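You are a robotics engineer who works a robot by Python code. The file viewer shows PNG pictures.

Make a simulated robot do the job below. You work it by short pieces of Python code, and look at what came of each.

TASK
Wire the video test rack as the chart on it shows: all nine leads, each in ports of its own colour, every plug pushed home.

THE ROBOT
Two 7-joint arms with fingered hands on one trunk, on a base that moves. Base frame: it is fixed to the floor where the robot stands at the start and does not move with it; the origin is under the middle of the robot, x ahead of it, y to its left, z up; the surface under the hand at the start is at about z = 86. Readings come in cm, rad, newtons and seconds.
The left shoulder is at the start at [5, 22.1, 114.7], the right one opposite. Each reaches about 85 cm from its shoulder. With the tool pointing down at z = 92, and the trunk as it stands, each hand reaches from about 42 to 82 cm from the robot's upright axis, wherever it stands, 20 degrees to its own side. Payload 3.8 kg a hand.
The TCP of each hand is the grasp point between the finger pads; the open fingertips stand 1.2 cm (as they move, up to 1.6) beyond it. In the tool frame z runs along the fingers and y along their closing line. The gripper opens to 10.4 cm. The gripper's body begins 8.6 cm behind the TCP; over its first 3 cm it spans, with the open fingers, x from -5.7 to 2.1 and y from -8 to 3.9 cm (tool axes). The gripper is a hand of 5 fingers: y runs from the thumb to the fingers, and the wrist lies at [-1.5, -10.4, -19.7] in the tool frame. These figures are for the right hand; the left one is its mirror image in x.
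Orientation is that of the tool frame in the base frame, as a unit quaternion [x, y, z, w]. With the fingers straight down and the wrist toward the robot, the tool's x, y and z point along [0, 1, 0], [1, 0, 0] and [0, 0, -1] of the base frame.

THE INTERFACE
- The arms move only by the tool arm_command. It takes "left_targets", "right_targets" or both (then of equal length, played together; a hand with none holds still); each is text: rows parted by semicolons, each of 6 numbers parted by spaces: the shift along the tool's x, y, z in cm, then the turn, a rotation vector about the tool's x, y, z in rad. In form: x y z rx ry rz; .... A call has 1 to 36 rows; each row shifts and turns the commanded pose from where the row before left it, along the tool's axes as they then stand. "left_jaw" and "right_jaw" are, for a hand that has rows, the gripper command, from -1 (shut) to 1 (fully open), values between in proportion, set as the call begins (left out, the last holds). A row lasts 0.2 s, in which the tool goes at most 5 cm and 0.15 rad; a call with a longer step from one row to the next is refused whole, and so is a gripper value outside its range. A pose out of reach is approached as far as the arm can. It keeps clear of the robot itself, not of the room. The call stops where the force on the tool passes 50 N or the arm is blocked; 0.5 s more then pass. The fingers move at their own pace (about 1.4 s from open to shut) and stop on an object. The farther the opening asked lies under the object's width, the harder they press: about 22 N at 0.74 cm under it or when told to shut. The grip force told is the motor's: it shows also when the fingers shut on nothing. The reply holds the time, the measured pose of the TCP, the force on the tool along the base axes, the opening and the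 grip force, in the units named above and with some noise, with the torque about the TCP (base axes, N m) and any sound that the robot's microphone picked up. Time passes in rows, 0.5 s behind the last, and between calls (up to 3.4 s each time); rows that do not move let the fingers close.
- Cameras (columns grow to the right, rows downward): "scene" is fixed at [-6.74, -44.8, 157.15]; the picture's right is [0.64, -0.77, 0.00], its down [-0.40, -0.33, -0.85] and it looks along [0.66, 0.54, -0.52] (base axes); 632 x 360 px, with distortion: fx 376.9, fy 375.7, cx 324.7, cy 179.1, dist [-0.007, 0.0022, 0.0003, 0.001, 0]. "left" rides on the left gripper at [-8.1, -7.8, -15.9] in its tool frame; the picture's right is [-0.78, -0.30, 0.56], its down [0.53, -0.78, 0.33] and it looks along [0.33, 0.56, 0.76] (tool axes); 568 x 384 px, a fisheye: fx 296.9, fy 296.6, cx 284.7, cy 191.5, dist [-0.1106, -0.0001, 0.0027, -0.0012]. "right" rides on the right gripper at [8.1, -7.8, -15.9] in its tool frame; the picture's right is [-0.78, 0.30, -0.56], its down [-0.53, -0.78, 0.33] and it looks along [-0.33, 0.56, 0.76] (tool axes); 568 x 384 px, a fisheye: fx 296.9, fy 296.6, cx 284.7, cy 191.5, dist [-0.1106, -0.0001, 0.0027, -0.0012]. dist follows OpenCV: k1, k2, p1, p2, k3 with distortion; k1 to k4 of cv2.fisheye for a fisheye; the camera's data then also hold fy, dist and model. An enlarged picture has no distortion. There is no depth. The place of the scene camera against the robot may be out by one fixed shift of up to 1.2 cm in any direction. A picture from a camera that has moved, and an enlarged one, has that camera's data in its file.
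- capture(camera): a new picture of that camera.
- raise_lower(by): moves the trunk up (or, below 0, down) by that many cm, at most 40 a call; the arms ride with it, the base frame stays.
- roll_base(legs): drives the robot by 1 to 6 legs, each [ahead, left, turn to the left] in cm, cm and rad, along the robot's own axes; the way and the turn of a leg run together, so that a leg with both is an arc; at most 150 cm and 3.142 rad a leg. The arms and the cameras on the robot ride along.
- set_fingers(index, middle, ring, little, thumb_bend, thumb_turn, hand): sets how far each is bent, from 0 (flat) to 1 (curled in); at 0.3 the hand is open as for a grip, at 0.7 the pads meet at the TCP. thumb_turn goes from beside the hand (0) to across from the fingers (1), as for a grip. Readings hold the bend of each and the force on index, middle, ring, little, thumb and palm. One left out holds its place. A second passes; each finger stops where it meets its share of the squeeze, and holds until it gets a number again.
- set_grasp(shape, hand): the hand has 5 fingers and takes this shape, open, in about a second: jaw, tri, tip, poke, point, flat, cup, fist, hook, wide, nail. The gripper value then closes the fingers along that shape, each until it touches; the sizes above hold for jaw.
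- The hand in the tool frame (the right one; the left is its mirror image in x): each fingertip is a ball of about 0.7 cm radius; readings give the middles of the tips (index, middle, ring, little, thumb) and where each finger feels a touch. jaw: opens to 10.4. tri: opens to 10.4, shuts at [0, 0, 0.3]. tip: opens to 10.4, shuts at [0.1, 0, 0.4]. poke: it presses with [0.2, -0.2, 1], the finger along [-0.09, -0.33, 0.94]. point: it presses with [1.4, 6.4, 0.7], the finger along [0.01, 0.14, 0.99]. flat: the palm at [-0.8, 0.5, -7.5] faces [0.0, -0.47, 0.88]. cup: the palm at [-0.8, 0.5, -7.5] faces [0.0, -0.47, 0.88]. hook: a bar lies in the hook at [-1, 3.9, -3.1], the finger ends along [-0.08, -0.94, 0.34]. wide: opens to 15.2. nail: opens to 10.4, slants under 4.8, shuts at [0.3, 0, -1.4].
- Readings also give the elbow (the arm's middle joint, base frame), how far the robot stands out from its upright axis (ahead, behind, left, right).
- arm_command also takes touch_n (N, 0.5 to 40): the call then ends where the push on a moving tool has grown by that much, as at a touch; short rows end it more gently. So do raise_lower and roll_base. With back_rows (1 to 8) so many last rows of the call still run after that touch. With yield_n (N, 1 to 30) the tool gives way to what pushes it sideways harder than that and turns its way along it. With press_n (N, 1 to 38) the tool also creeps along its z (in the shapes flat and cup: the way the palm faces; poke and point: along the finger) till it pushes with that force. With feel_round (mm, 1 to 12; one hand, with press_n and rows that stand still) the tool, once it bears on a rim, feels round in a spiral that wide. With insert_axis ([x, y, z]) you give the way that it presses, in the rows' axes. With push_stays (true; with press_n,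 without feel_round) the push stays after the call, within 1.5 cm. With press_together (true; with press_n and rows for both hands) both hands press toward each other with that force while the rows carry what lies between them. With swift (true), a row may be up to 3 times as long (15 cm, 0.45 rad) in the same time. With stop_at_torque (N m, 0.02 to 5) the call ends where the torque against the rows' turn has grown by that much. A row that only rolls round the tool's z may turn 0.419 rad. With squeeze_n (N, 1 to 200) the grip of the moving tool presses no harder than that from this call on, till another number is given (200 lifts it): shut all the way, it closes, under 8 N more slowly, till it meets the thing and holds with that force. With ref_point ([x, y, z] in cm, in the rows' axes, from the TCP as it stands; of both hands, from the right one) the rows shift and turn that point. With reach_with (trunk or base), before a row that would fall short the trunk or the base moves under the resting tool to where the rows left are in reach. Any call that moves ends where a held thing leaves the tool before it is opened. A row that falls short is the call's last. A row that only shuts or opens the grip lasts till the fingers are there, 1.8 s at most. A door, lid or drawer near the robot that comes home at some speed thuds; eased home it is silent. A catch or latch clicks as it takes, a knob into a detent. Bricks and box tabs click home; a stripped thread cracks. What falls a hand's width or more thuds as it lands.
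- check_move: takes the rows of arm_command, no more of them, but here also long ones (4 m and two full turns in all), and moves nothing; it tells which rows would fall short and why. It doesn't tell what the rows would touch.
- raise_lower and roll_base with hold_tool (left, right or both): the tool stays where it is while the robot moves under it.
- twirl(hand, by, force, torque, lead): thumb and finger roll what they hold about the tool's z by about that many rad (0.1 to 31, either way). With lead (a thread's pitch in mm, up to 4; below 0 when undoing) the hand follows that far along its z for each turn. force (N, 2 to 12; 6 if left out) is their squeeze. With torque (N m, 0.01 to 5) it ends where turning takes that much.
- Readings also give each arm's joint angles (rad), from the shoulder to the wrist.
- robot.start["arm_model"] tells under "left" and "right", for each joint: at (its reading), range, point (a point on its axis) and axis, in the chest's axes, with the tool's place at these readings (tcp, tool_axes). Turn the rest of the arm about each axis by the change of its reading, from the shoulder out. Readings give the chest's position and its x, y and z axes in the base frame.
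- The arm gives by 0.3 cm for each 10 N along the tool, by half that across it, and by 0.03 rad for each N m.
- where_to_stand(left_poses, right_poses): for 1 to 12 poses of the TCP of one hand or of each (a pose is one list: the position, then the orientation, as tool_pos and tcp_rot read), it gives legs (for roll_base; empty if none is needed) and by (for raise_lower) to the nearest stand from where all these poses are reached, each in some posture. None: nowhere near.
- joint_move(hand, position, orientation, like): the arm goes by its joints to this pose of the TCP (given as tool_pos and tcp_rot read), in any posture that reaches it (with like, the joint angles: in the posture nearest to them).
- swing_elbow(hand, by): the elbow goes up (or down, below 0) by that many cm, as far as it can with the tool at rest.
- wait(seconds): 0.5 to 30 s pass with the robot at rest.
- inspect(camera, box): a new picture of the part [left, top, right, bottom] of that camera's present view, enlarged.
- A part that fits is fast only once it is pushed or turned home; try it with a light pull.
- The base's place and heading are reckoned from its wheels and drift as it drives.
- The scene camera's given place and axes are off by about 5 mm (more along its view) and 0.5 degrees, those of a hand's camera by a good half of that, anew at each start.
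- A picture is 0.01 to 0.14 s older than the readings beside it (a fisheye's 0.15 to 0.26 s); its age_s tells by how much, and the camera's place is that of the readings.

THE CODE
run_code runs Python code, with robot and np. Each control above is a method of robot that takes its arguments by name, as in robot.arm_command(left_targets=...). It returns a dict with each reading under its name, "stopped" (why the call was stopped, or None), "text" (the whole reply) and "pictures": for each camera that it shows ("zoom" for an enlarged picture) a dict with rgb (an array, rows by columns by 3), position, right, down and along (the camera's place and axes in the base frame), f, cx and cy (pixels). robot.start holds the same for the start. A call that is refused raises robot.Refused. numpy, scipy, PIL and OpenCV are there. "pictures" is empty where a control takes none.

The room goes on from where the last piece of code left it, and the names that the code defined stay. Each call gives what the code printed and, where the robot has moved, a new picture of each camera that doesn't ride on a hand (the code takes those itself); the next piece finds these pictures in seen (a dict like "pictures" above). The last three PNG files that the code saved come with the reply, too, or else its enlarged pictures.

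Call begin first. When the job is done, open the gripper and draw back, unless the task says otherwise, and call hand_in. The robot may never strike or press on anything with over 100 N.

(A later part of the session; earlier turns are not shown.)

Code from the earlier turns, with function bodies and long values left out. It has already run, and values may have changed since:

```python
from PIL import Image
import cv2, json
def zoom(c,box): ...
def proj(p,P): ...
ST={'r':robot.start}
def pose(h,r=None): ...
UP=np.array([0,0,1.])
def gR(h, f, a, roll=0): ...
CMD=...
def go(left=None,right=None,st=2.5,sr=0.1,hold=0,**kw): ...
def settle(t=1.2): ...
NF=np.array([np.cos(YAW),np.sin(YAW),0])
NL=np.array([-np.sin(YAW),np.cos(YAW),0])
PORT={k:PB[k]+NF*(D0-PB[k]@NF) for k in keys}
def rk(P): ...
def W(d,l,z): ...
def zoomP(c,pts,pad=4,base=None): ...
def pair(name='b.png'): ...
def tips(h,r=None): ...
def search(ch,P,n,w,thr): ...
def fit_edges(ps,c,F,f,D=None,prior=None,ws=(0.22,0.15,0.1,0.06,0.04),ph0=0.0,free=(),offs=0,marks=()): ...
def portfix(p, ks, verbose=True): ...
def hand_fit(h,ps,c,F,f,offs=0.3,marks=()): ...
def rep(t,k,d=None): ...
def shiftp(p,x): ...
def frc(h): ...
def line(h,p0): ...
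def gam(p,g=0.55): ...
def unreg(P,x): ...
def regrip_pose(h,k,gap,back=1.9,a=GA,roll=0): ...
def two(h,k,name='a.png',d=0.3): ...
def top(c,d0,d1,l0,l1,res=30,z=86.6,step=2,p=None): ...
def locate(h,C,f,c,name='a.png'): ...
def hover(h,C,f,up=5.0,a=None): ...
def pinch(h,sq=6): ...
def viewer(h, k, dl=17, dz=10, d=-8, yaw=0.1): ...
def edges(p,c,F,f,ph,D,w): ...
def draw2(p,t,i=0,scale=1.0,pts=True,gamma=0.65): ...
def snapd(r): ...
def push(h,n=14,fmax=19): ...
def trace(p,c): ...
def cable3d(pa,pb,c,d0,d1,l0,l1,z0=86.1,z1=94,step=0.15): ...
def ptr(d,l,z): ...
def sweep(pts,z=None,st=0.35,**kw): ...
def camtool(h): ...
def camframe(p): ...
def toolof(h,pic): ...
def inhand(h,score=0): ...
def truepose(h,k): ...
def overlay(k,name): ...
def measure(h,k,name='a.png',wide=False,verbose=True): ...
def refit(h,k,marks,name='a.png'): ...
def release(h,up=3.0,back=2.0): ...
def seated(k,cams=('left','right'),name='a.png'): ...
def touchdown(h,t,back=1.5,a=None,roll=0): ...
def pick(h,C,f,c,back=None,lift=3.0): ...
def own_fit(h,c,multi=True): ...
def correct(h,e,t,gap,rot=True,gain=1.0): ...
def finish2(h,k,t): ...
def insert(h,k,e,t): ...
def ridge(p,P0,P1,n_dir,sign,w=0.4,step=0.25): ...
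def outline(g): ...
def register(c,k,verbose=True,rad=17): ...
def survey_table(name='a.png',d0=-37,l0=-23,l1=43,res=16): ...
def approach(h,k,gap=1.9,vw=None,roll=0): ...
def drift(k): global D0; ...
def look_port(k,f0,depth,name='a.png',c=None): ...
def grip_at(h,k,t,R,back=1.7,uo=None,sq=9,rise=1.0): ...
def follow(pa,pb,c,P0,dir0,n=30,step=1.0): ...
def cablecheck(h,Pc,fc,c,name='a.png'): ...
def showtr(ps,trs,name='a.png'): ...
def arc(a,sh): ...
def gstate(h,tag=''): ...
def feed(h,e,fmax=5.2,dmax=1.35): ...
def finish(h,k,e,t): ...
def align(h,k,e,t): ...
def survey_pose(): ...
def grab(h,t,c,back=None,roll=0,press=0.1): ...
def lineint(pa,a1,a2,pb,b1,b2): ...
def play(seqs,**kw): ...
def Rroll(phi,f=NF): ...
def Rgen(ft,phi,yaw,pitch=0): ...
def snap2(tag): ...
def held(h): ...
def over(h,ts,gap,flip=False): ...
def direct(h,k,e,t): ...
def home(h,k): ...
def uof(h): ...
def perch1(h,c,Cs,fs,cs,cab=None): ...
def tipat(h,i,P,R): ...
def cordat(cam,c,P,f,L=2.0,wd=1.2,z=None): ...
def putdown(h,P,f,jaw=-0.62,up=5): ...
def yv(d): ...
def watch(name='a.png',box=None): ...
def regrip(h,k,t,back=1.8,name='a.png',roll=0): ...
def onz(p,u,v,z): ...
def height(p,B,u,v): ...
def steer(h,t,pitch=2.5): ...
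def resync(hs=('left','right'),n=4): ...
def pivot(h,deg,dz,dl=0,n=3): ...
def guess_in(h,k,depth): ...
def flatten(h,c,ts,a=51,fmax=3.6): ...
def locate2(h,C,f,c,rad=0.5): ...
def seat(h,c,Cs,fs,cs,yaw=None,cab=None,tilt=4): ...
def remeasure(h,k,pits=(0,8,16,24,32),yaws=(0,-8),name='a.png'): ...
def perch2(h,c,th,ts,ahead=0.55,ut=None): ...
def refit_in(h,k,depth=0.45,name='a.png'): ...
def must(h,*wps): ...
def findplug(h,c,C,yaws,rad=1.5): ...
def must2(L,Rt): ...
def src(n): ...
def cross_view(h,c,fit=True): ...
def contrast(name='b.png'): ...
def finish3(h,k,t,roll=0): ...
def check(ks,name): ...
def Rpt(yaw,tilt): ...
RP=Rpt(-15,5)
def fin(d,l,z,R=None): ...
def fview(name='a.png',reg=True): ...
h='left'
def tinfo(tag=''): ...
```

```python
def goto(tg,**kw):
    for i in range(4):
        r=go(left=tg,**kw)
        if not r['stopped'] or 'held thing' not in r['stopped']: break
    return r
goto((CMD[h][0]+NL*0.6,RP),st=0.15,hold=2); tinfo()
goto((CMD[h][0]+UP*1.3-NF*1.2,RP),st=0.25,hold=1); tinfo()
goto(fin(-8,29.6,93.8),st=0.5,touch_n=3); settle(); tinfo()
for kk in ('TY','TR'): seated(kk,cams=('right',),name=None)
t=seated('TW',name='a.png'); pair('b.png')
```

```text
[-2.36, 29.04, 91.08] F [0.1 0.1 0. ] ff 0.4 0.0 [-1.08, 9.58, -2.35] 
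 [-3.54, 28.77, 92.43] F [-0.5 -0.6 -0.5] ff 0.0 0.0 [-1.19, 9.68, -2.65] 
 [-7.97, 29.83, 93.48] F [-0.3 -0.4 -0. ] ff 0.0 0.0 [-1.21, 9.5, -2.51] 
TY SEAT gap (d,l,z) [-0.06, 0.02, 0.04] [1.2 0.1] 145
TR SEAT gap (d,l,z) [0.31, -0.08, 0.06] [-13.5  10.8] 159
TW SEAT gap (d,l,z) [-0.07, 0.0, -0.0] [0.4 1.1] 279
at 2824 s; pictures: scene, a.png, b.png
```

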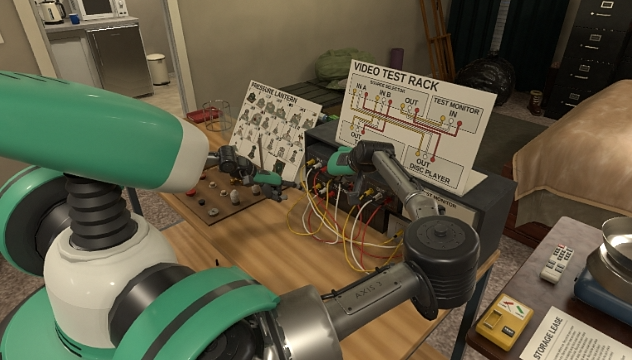

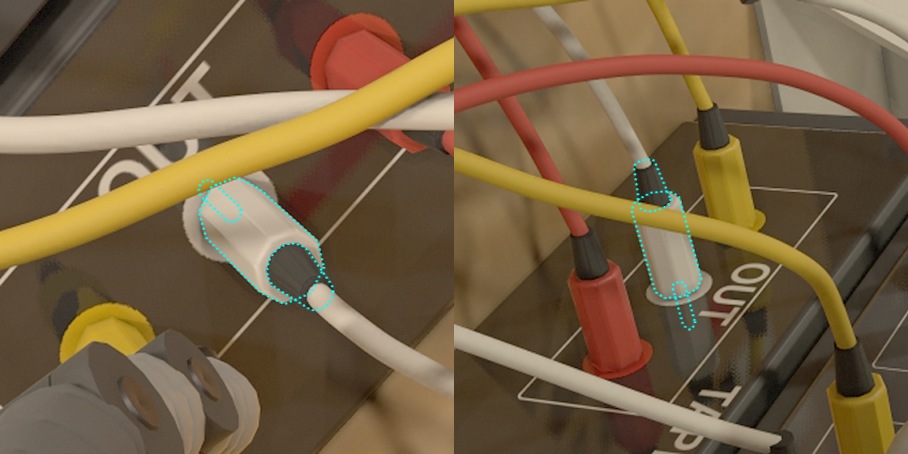

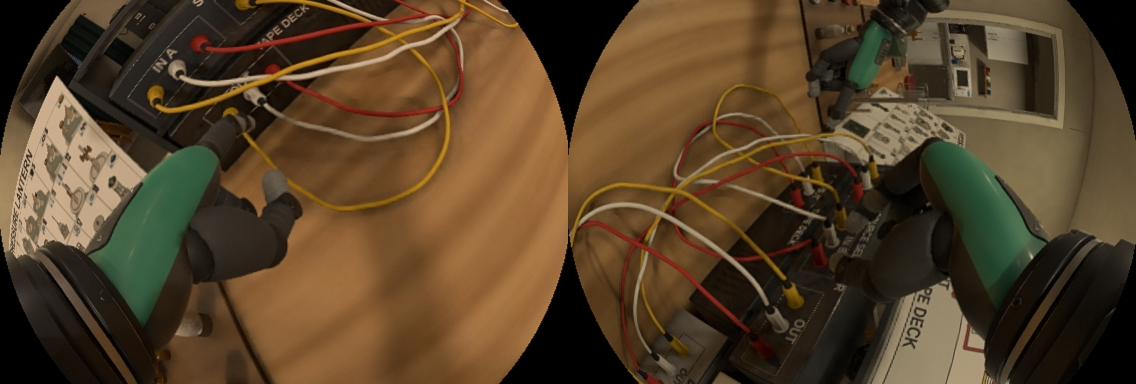

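```python
goto(fin(-13,30.8,95.6),st=0.6,touch_n=3); goto(fin(-16,31.5,99),st=0.8,touch_n=3)
r=robot.set_fingers(index=0.0,middle=0.0,hand='left'); settle(1.5)
for i in range(2):
    settle(0.6); print(ST['r']['left_fingertips'],ST['r']['left_bend'],ST['r']['left_finger forces'])
pair('b.png')
```

```text
[[-1.21, 9.5, -2.51], [0.98, 6.1, -0.67], [2.56, -1.02, -6.25], [3.64, -1.02, -6.79], [-1.78, 3.07, -2.73]] [0.0, 0.3, 1.0, 1.0, 0.99, 0.87] [0.1, 0.0, 0.1, 0.1, 0.0, 0.0]
[[-1.21, 9.5, -2.51], [0.97, 7.27, -0.71], [2.56, -1.02, -6.25], [3.64, -1.02, -6.79], [-1.78, 3.07, -2.73]] [0.0, 0.23, 1.0, 1.0, 0.99, 0.87] [0.0, 0.0, 0.0, 0.1, 0.0, 0.2]
at 2833 s; pictures: scene, b.png
```

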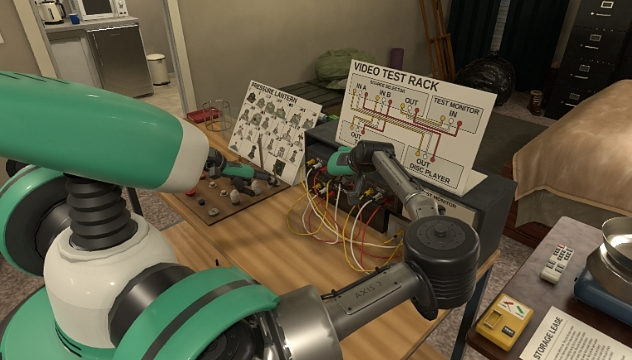

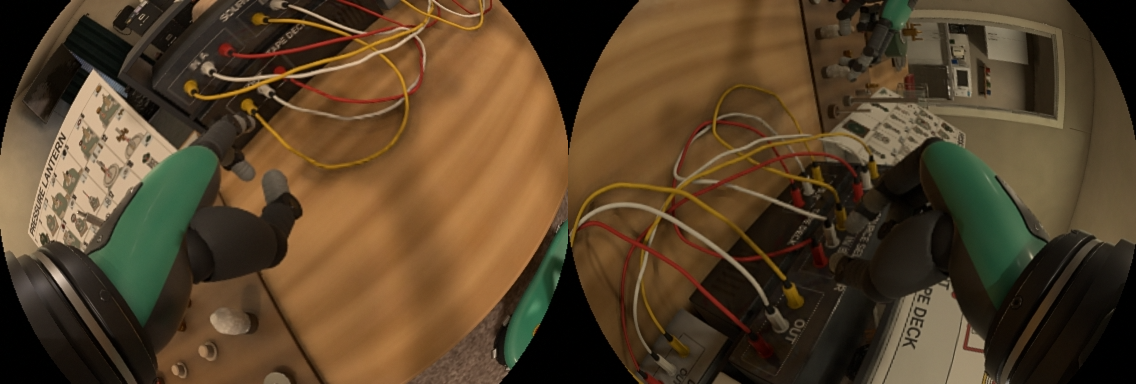

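```python
for i in range(3):
    settle(1.5); print(ST['r']['left_fingertips'][:2],ST['r']['left_bend'])
pair('b.png')
```

```text
[[-1.21, 9.5, -2.51], [0.98, 9.33, -1.05]] [0.0, 0.1, 1.0, 1.0, 0.93, 0.92]
[[-1.21, 9.5, -2.51], [0.91, 10.62, -1.99]] [0.0, 0.0, 1.0, 1.0, 0.96, 0.92]
[[-1.21, 9.5, -2.51], [0.91, 10.62, -1.99]] [0.0, 0.0, 1.0, 1.0, 0.96, 0.92]
at 2837 s; pictures: scene, b.png
```

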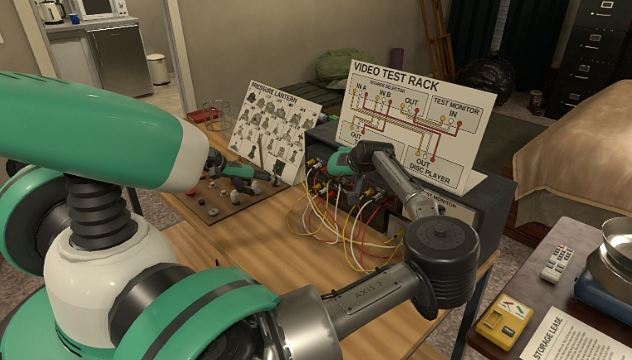

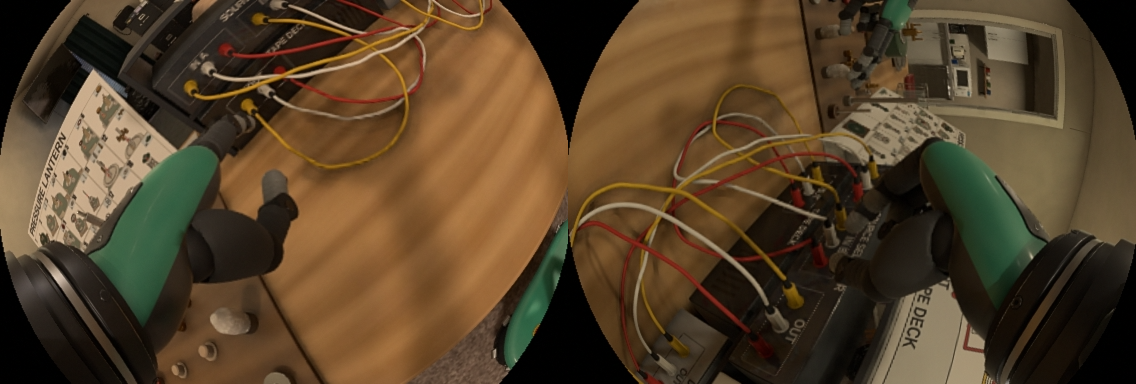

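```python
R0=Rpt(-5,5); rho=np.radians(12); RV=np.stack([np.cos(rho)*R0[:,0]-np.sin(rho)*R0[:,2],R0[:,1],np.sin(rho)*R0[:,0]+np.cos(rho)*R0[:,2]],1)
TI=np.array([-1.21,9.58,-2.55]); TM=np.array([0.91,10.62,-1.99]); dv=RV@(TM-TI); print('middle-index',np.round([dv@NF,dv@NL,dv[2]],2))
def t2():
    p,R=pose(h); return [rk(p+R@np.array(ST['r']['left_fingertips'][i])) for i in (0,1)]
def tinfo(tag=''):
    r=ST['r']; a,b=t2(); print(tag,np.round(a,2).tolist(),np.round(b,2).tolist(),'F',frc(h),'ff',r['left_finger forces'][:2],r['left_finger forces'][4],'SNAP' if snapd(r) else '')
wps=[fin(-15,28.3,95.6,RV),fin(-8,27.5,93.4,RV),fin(-3.7,27.0,92.5,RV)]; must('left',*wps)
for w in wps:
    r=goto(w,st=0.4,sr=0.04,touch_n=2.0); tinfo()
    if r['stopped']: break
settle()
def fview(name='a.png'):
    ims=[]; P=PORT['TW']; bx=[P+NF*a+UP*b+NL*c for a in (0.3,-5) for b in (-1,3) for c in (-2,2)]; p,R=pose(h)
    for c in ('left','right'):
        x=register(c,'TW',False); z=zoomP(c,bx); zs=shiftp(z,x); im=gam(z,0.55).copy()
        for i in (0,1):
            T=p+R@np.array(ST['r']['left_fingertips'][i]); u,v=np.ravel(proj(z if c=='left' else zs,T)); rr=0.7*z['f']/np.linalg.norm(T-z['position'])
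            cv2.circle(im,(int(u),int(v)),int(rr),(0,255,255),1)
        for q in proj(zs,np.array([P-NF*s for s in (0,2.55,3.65)])): cv2.drawMarker(im,(int(q[0]),int(q[1])),(255,0,255),cv2.MARKER_CROSS,8)
        ims.append(cv2.resize(im,(int(im.shape[1]*700/im.shape[0]),700))); print(c,'reg',np.round(x,2))
    Image.fromarray(np.hstack(ims)).save(name)
fview(); pair('b.png')
```

```text
middle-index [ 1.23  2.09 -0.02]
 [-15.04, 28.48, 95.47] [-13.74, 30.56, 95.49] F [-0.6 -0.1  0.1] ff [0.1, 0.0] 0.0 
 [-8.04, 27.64, 93.22] [-6.74, 29.72, 93.24] F [-0.2 -0.2  0.6] ff [0.0, 0.1] 0.0 
 [-3.87, 27.17, 92.25] [-2.57, 29.25, 92.27] F [ 0.  -0.2  0.2] ff [0.1, 0.0] 0.0 
left reg [ 0.01  0.15  0.13 -0.   -0.    0.   72.59 20.87 90.77]
right reg [ 0.04  0.06 -0.    0.   -0.    0.   72.59 20.87 90.77]
at 2848 s; pictures: scene, a.png, b.png
```

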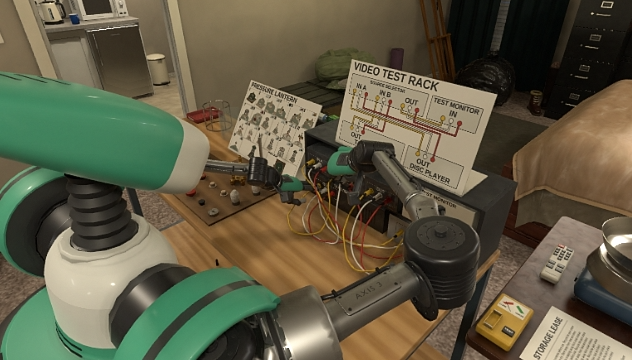

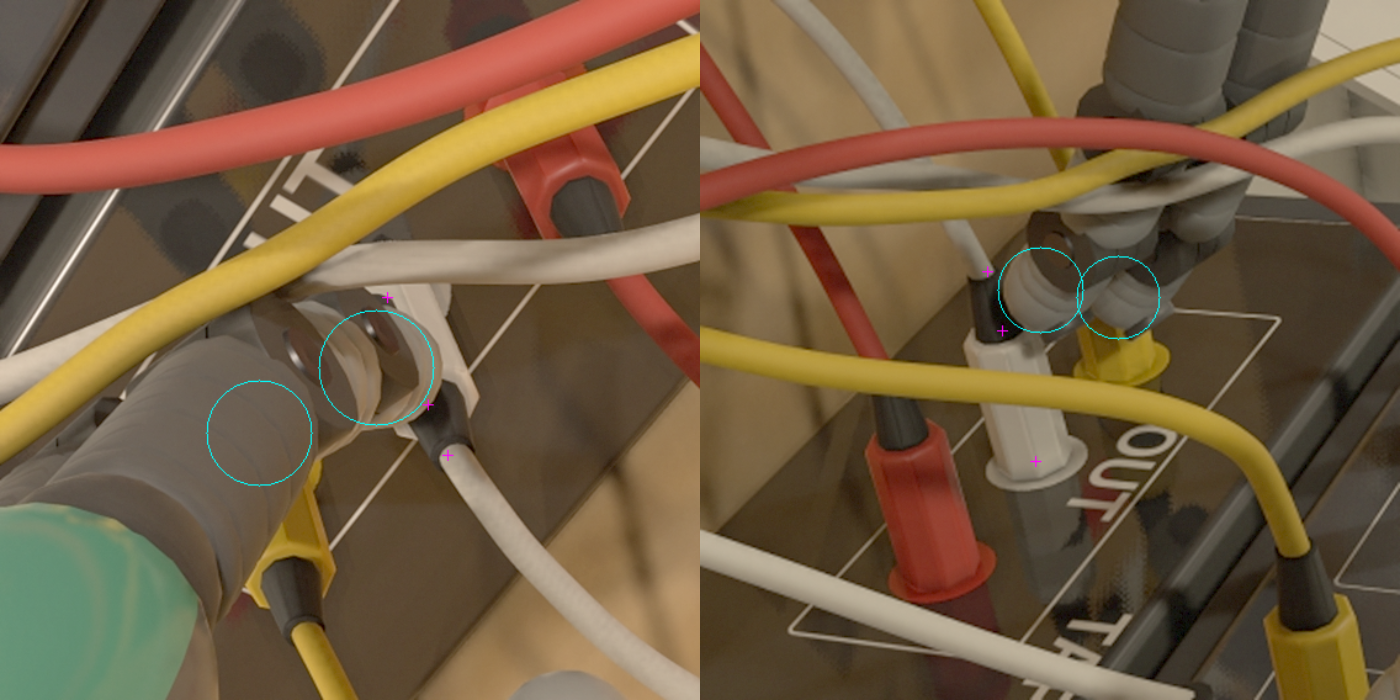

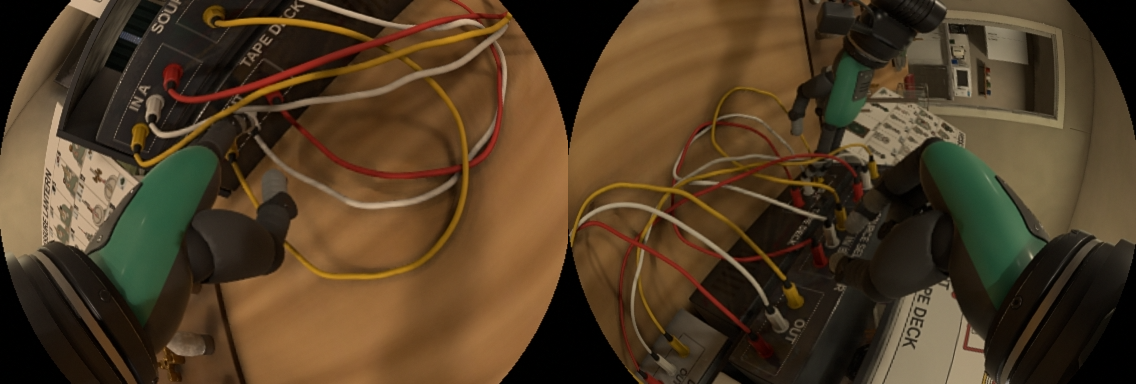

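```python
P0=CMD[h][0]+NF*0.25-NL*0.15; goto((P0,RV),st=0.12,hold=2); tinfo()
for i in range(12):
    P0=P0-UP*(0.25 if i<2 else 0.12); goto((P0,RV),st=0.08,hold=3); tinfo(); ff=ST['r']['left_finger forces']
    if max(ff[:2])>1.2 or frc(h)[2]>1.5 or t2()[0][2]<90.95: break
settle(0.6); fview()
```

```text
[-3.6, 27.05, 92.43] [-2.3, 29.13, 92.46] F [-0.   0.1  0.2] ff [0.1, 0.1] 0.1 
 [-3.48, 27.03, 92.02] [-2.18, 29.11, 92.05] F [-0.5  0.5 -0. ] ff [0.0, 0.0] 0.0 
 [-3.46, 26.98, 91.91] [-2.16, 29.06, 91.94] F [-0.4  0.3 -0.2] ff [0.1, 0.1] 0.1 
 [-3.43, 27.0, 91.76] [-2.14, 29.08, 91.79] F [0.1 0.1 0.5] ff [0.0, 0.0] 0.1 
 [-3.52, 27.03, 91.63] [-2.22, 29.11, 91.66] F [0.3 0.4 0.5] ff [0.0, 0.0] 0.1 
 [-3.41, 27.09, 91.53] [-2.12, 29.18, 91.56] F [-0.2 -0.1 -0.1] ff [0.0, 0.1] 0.0 
 [-3.44, 27.11, 91.32] [-2.24, 29.13, 91.43] F [-0.  -0.4  0.5] ff [0.8, 0.1] 0.1 
 [-3.19, 26.93, 91.21] [-2.17, 29.03, 91.17] F [0.1 0.  0.1] ff [0.2, 0.1] 0.0 
 [-3.49, 27.09, 91.01] [-2.34, 29.08, 91.04] F [-0.2  0.2 -0.1] ff [0.3, 0.0] 0.0 
 [-3.38, 27.05, 91.0] [-2.16, 29.11, 91.19] F [-0.  -0.5  0.3] ff [0.9, 0.1] 0.0 
 [-3.19, 26.83, 91.11] [-2.25, 29.31, 90.88] F [-0.3 -0.4  0.1] ff [0.0, 0.0] 0.0 
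 [-3.12, 26.98, 91.24] [-2.27, 29.27, 90.89] F [-0.2 -0.8  0.3] ff [0.1, 0.1] 0.0 
 [-3.85, 27.13, 90.21] [-2.26, 29.29, 90.88] F [-0.3 -0.7  0.2] ff [0.0, 0.0] 0.1 
left reg [-0.03  0.18  0.14 -0.   -0.    0.   72.59 20.87 90.77]
right reg [ 0.05  0.06 -0.01  0.   -0.    0.   72.59 20.87 90.77]
at 2867 s; pictures: scene, a.png
```

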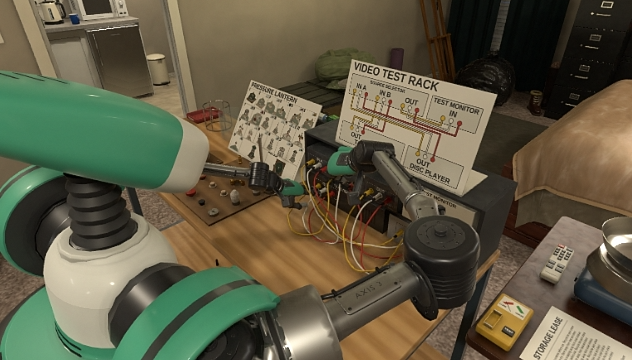

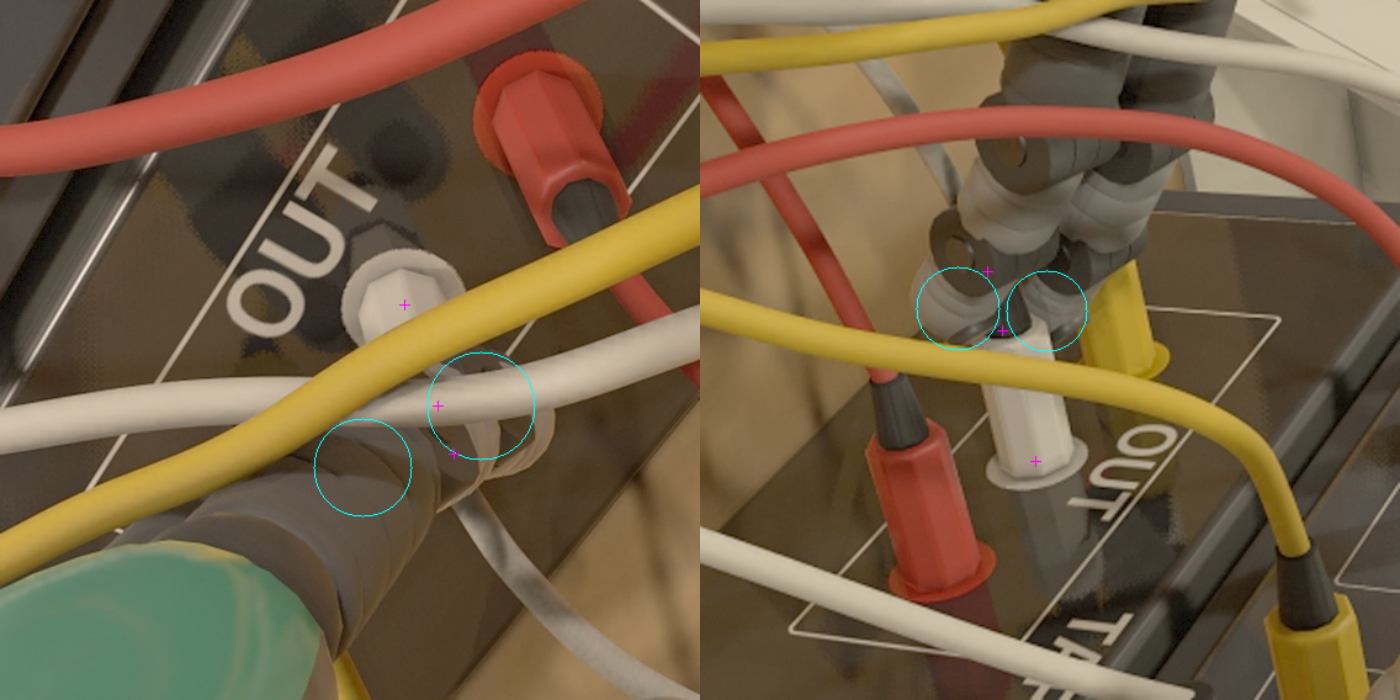

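```python
PS=P0.copy()
for i in range(11):
    P0=P0+NF*0.13; goto((P0,RV),st=0.07,hold=3); tinfo(); F=frc(h)
    if F[0]<-9 or np.hypot(F[1],F[2])>4.5 or t2()[1][0]>-1.1: break
settle(0.6); tinfo(); fview()
```

```text
[-3.56, 27.29, 90.52] [-2.14, 29.28, 90.85] F [-0.4 -0.8  0.3] ff [1.4, 0.3] 0.0 
 [-3.26, 26.99, 90.79] [-2.12, 29.22, 90.59] F [ 0.1 -0.2 -0. ] ff [0.6, 0.0] 0.0 
 [-3.3, 27.11, 90.37] [-2.05, 29.2, 90.65] F [ 0.  -1.1 -0.1] ff [2.1, 0.0] 0.0 
 [-2.93, 26.93, 90.87] [-1.7, 29.29, 90.98] F [-2.1 -0.8  0.2] ff [1.7, 0.1] 0.1 
 [-2.56, 26.86, 90.91] [-1.47, 29.27, 90.86] F [ 0.1 -0.6  0.3] ff [1.2, 0.0] 0.0 
 [-3.0, 27.01, 90.26] [-1.45, 29.26, 90.87] F [-0.  -0.4  0.2] ff [1.3, 0.0] 0.0 
 [-2.38, 26.87, 90.8] [-1.18, 29.09, 90.77] F [-1.9 -1.3  0. ] ff [0.4, 0.0] 0.0 
 [-1.95, 26.73, 91.14] [-0.89, 29.08, 90.99] F [-0.9 -1.   0.2] ff [1.7, 0.2] 0.0 
 [-2.12, 26.54, 91.28] [-1.15, 29.27, 90.93] F [-0.2 -0.4 -0.1] ff [0.0, 0.1] 0.0 
left reg [-0.11  0.03  0.14 -0.   -0.   -0.   72.59 20.87 90.77]
right reg [ 0.05  0.05  0.    0.   -0.    0.   72.59 20.87 90.77]
at 2880 s; pictures: scene, a.png
```

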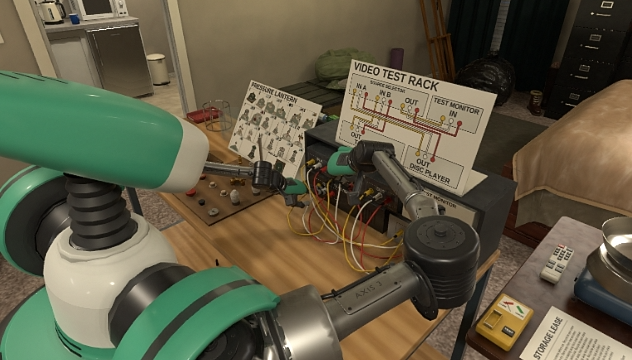

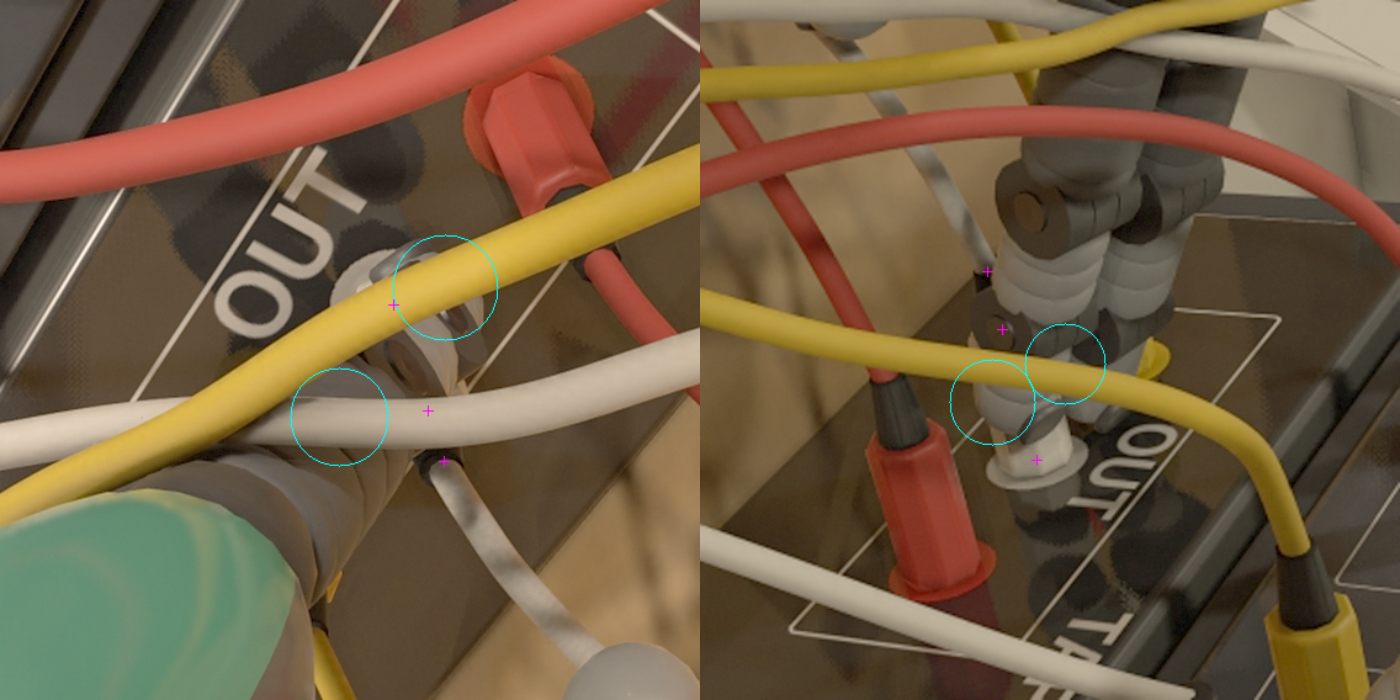

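```python
P0=P0+UP*1.7; goto((P0,RV),st=0.15,hold=2); tinfo()
P0=P0-NF*2.5; goto((P0,RV),st=0.25,hold=1,touch_n=3); tinfo()
goto(fin(-8,29.3,93.2,RP),st=0.35,sr=0.04,touch_n=3); tinfo()
goto(fin(-13,30.8,94.5,RP),st=0.4,touch_n=3); settle(); tinfo()
for kk in ('TY','TR'): seated(kk,name=None)
t=seated('TW',name='a.png'); pair('b.png')
```

```text
[-2.67, 27.23, 92.31] [-1.56, 29.46, 92.47] F [ 0.1 -0.5 -0. ] ff [0.0, 0.0] 0.1 
 [-4.93, 27.09, 92.62] [-3.82, 29.32, 92.78] F [0.2 0.6 0. ] ff [0.0, 0.0] 0.1 
STOPPED: stopped in row 7 (left hand): the held thing left the tool; the commanded pose is now the measured on
 [-8.1, 29.36, 93.25] [-6.58, 31.31, 92.94] F [ 0.  -0.1  0.7] ff [0.0, 0.0] 0.0 
 [-13.04, 30.82, 94.42] [-11.51, 32.77, 94.11] F [0.1 0.1 0. ] ff [0.1, 0.1] 0.0 
TY SEAT gap (d,l,z) [-0.01, 0.06, 0.03] [0.6 0.9] 263
TR SEAT gap (d,l,z) [-0.03, 0.01, -0.01] [-0.3  0.4] 238
TW SEAT gap (d,l,z) [-0.06, 0.03, 0.0] [-1.6  0.3] 295
at 2894 s; pictures: scene, a.png, b.png
```

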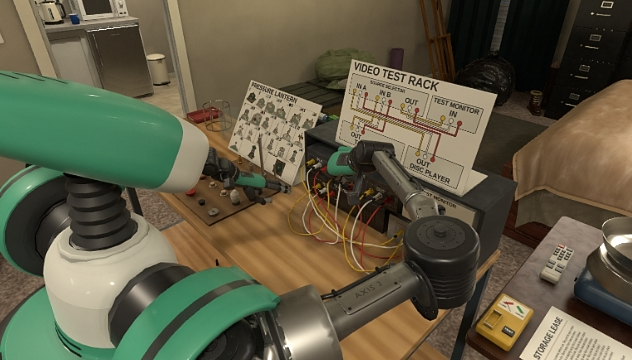

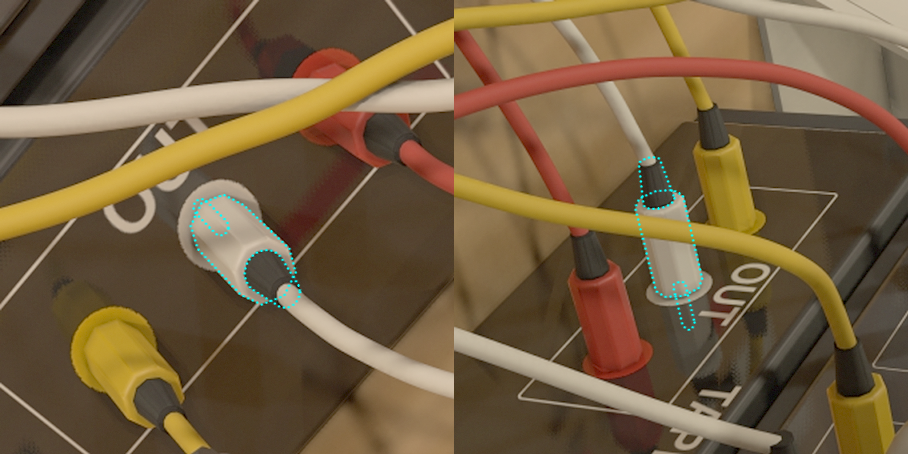

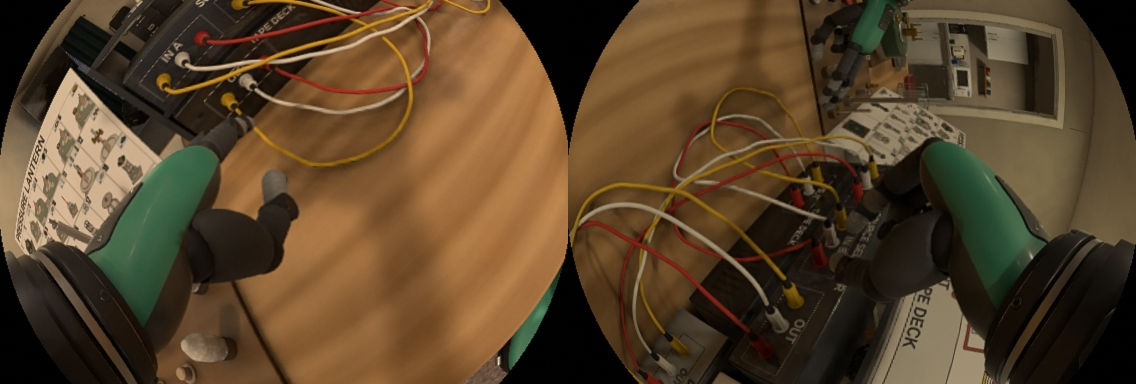

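```python
goto(fin(-17,32,98,RP),st=0.6,touch_n=3); goto((W(-25,35,103),RP),st=1.2,touch_n=4)
r=robot.set_grasp(shape='tip',hand='left'); settle(2.0); resync()
go(left=(None,None),left_jaw=-0.62,squeeze_n=200,hold=6); settle(1.5); print(ST['r']['left_fingertips'],ST['r']['left_shape'])
L1=(W(-19,36,108),gR('left',yv(-14),40)); Lp=(W(-11,38,105.5),gR('left',yv(-14),40)); Rp=(W(-9,13,106),gR('right',yv(20),40))
must2([L1,Lp],[Rp,Rp]); go(left=L1,st=1.2,sr=0.08,touch_n=4); go(left=Lp,right=Rp,st=1.0,touch_n=3); settle()
check(['AY','AW','AR','TY','TW','TR'],'a.png'); pair('b.png')
```

```text
[[0.0, 1.67, 0.42], [0.95, -0.36, -4.69], [2.44, -0.74, -5.5], [3.53, -0.74, -6.18], [-0.08, -1.81, 0.27]] tip
AY SEAT gap (d,l,z) [-0.02, -0.01, 0.03] [0.2 0.6] 297
AW SEAT gap (d,l,z) [-0.04, -0.02, -0.01] [-0.7 -0.3] 233
AR SEAT gap (d,l,z) [-0.02, -0.01, 0.02] [-0.5  0.2] 234
TY SEAT gap (d,l,z) [-0.01, -0.01, 0.05] [-0.1  1.3] 268
TW SEAT gap (d,l,z) [-0.05, 0.01, 0.0] [-1.6  0.3] 264
TR SEAT gap (d,l,z) [-0.02, -0.01, -0.0] [-0.4  0.2] 278
at 2920 s; pictures: scene, a.png, b.png
```

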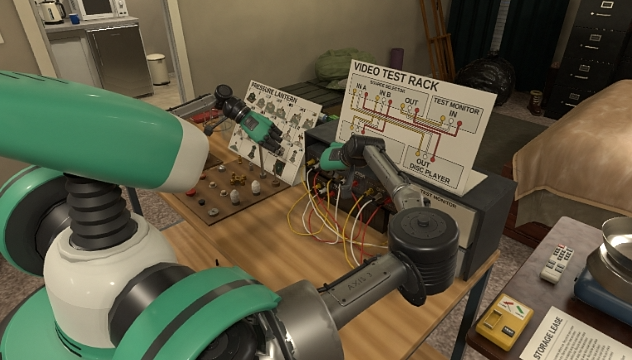

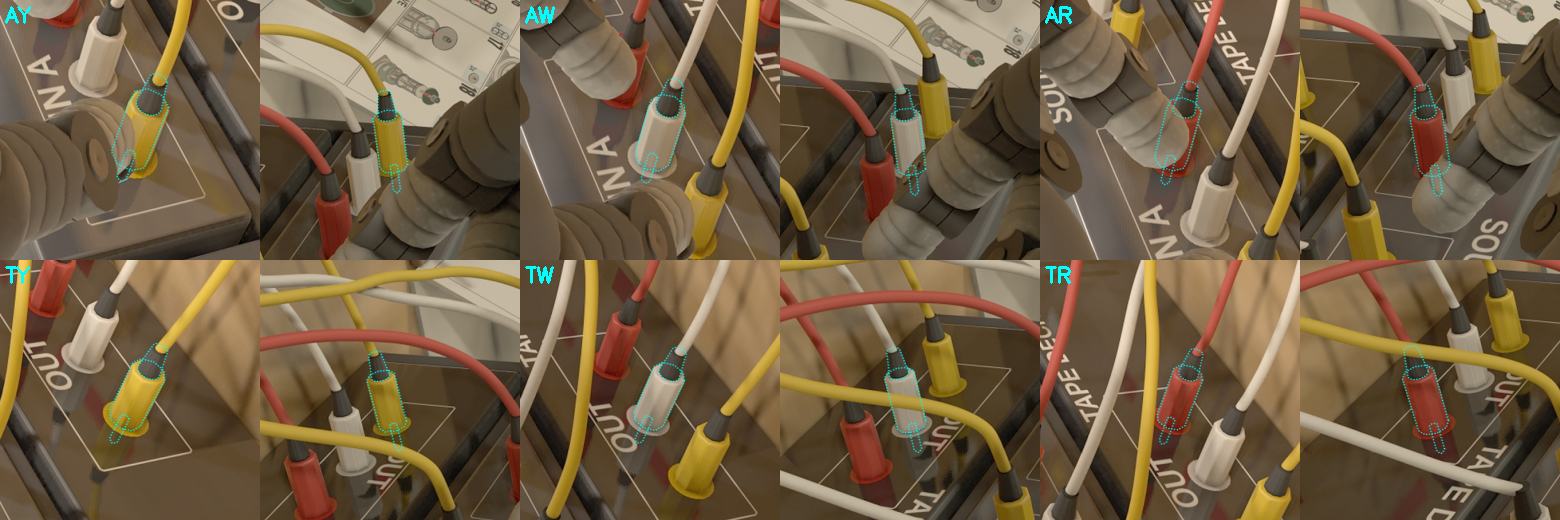

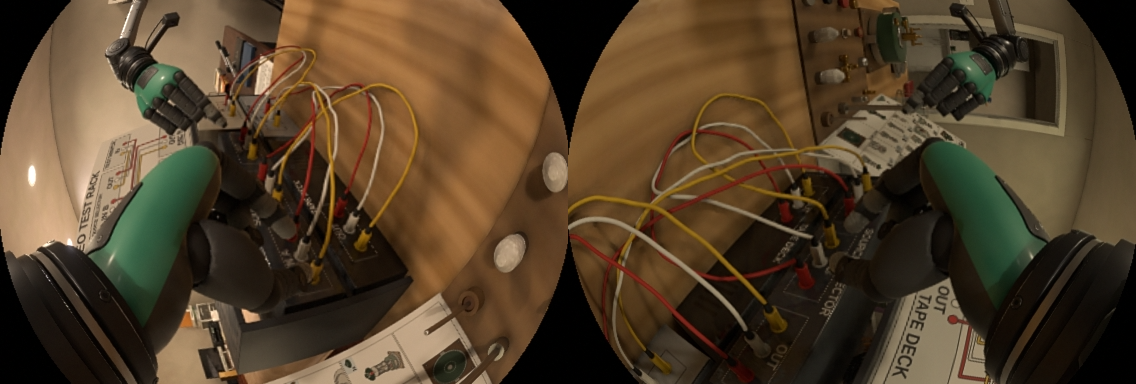

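```python
L1=(W(-17,36,110),gR('left',yv(0),40)); R1=(W(-14,5,110),gR('right',yv(10),40))
L2=(W(-22,36,113),gR('left',yv(5),38)); R2=(W(-21,-20,112),gR('right',yv(-5),38))
must2([L1,L2],[R1,R2]); go(left=L1,right=R1,st=1.2,touch_n=4); go(left=L2,right=R2,st=1.8,touch_n=4)
go(left=(None,None),right=(None,None),left_jaw=1,right_jaw=1,squeeze_n=200,hold=8); settle(1.5)
r=ST['r']; print(r['left_opening'],r['right_opening'],frc('left'),frc('right'),rk(pose('left')[0]),rk(pose('right')[0]))
Image.fromarray(cv2.resize(gam(zoom('scene',[335,55,500,195]),0.9),None,fx=1.8,fy=1.8,interpolation=cv2.INTER_CUBIC)).save('a.png')
Image.fromarray(cv2.resize(gam(zoom('scene',[275,145,455,295]),0.7),None,fx=2,fy=2,interpolation=cv2.INTER_CUBIC)).save('c.png')
pair('b.png')
```

```text
10.4 9.37 [ 0.2 -0.   0. ] [-0.3  0.  -0.1] [-21.94  36.03 112.79] [-21.07 -19.7  111.66]
at 2947 s; pictures: scene, a.png, c.png, b.png
```

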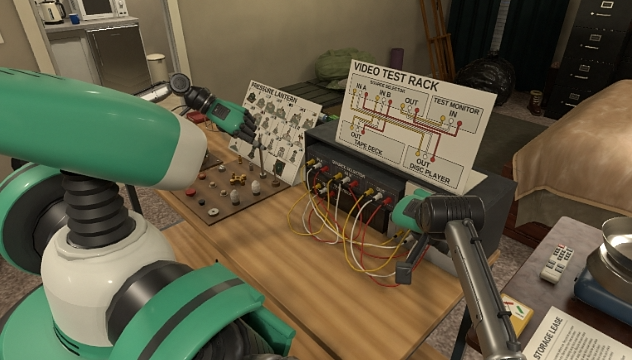

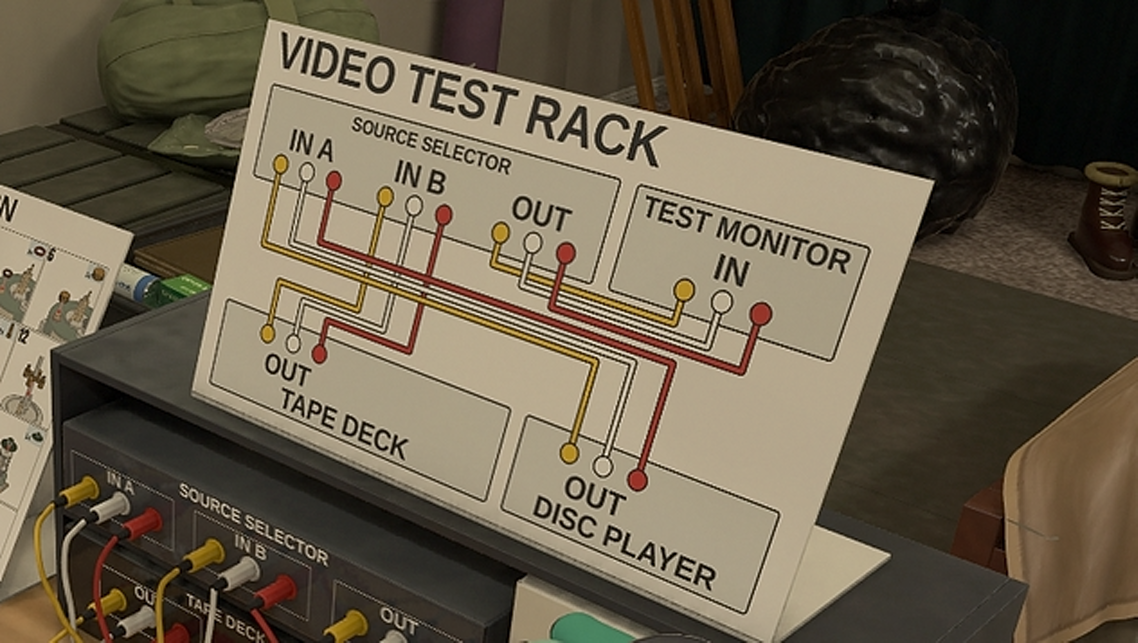

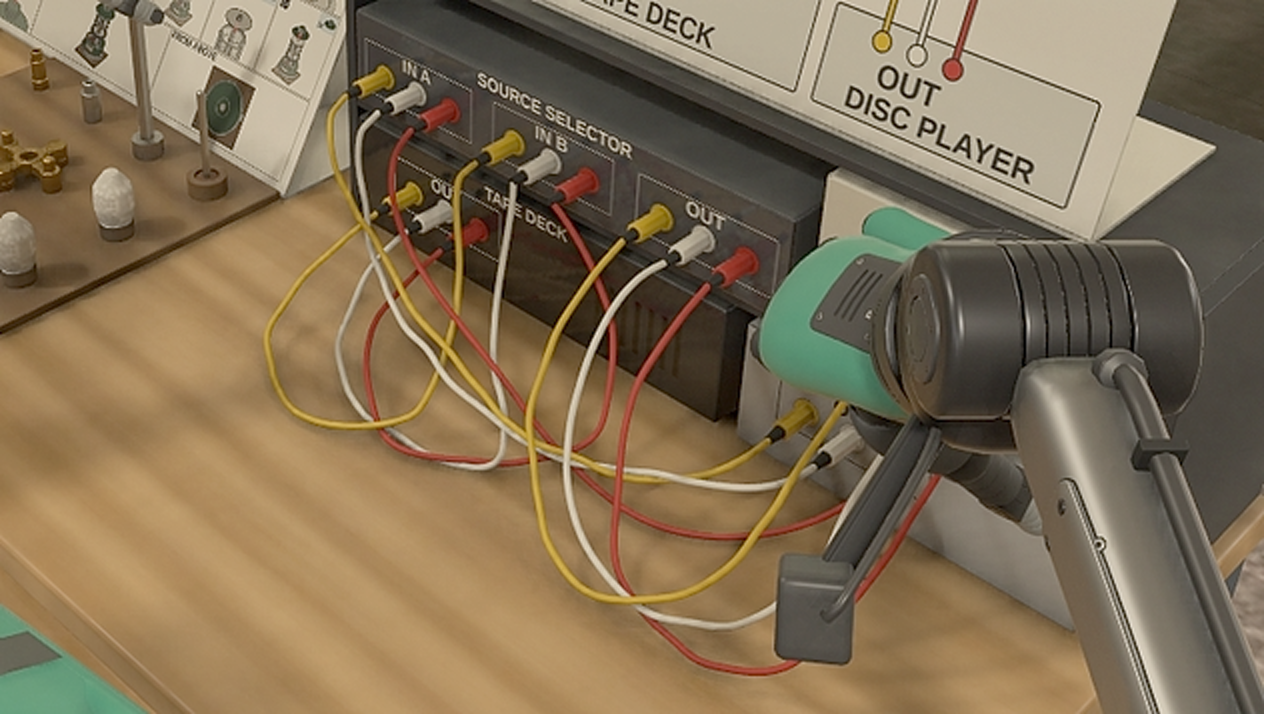

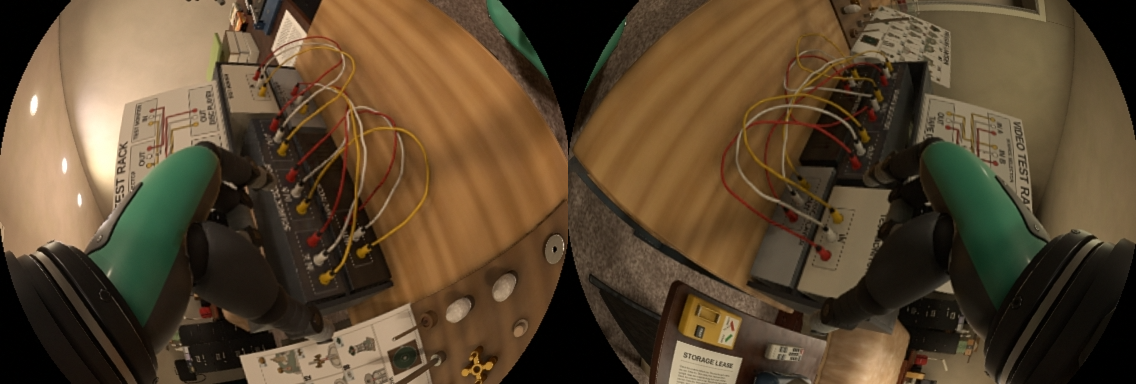

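```python
s0=robot.start['pictures']['scene']['rgb']; s1=robot.capture(camera='scene')['pictures']['scene']['rgb']
a=cv2.resize(s0[50:360,120:632],None,fx=2,fy=2,interpolation=cv2.INTER_CUBIC); b=cv2.resize(s1[50:360,120:632],None,fx=2,fy=2,interpolation=cv2.INTER_CUBIC)
Image.fromarray(np.vstack([a,b])).save('a.png')
```

```text
at 2949 s; pictures: a.png
```

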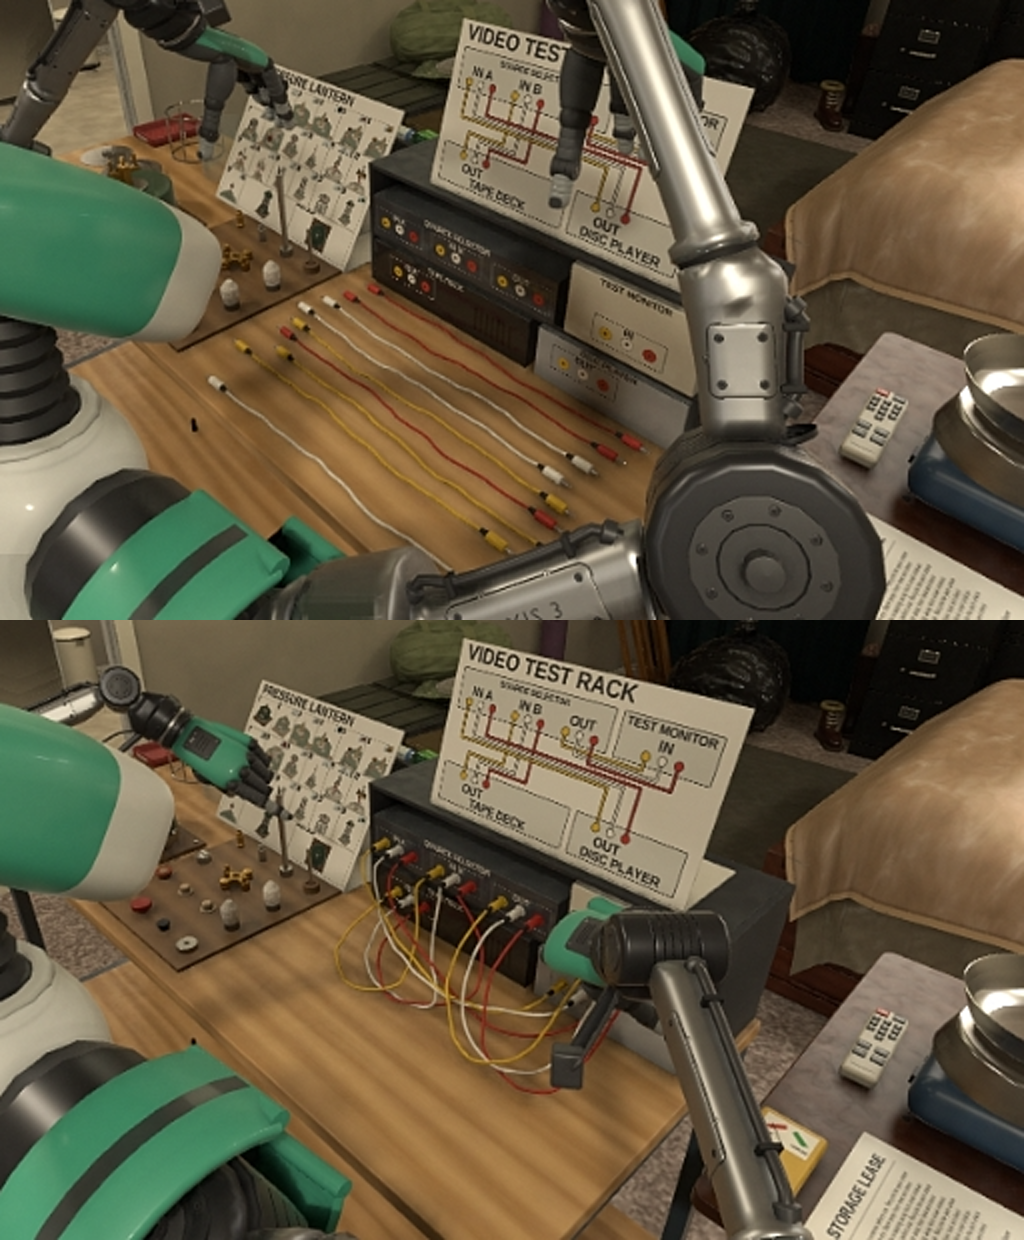

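Request:
hand_in()

```text
Handed in.
```

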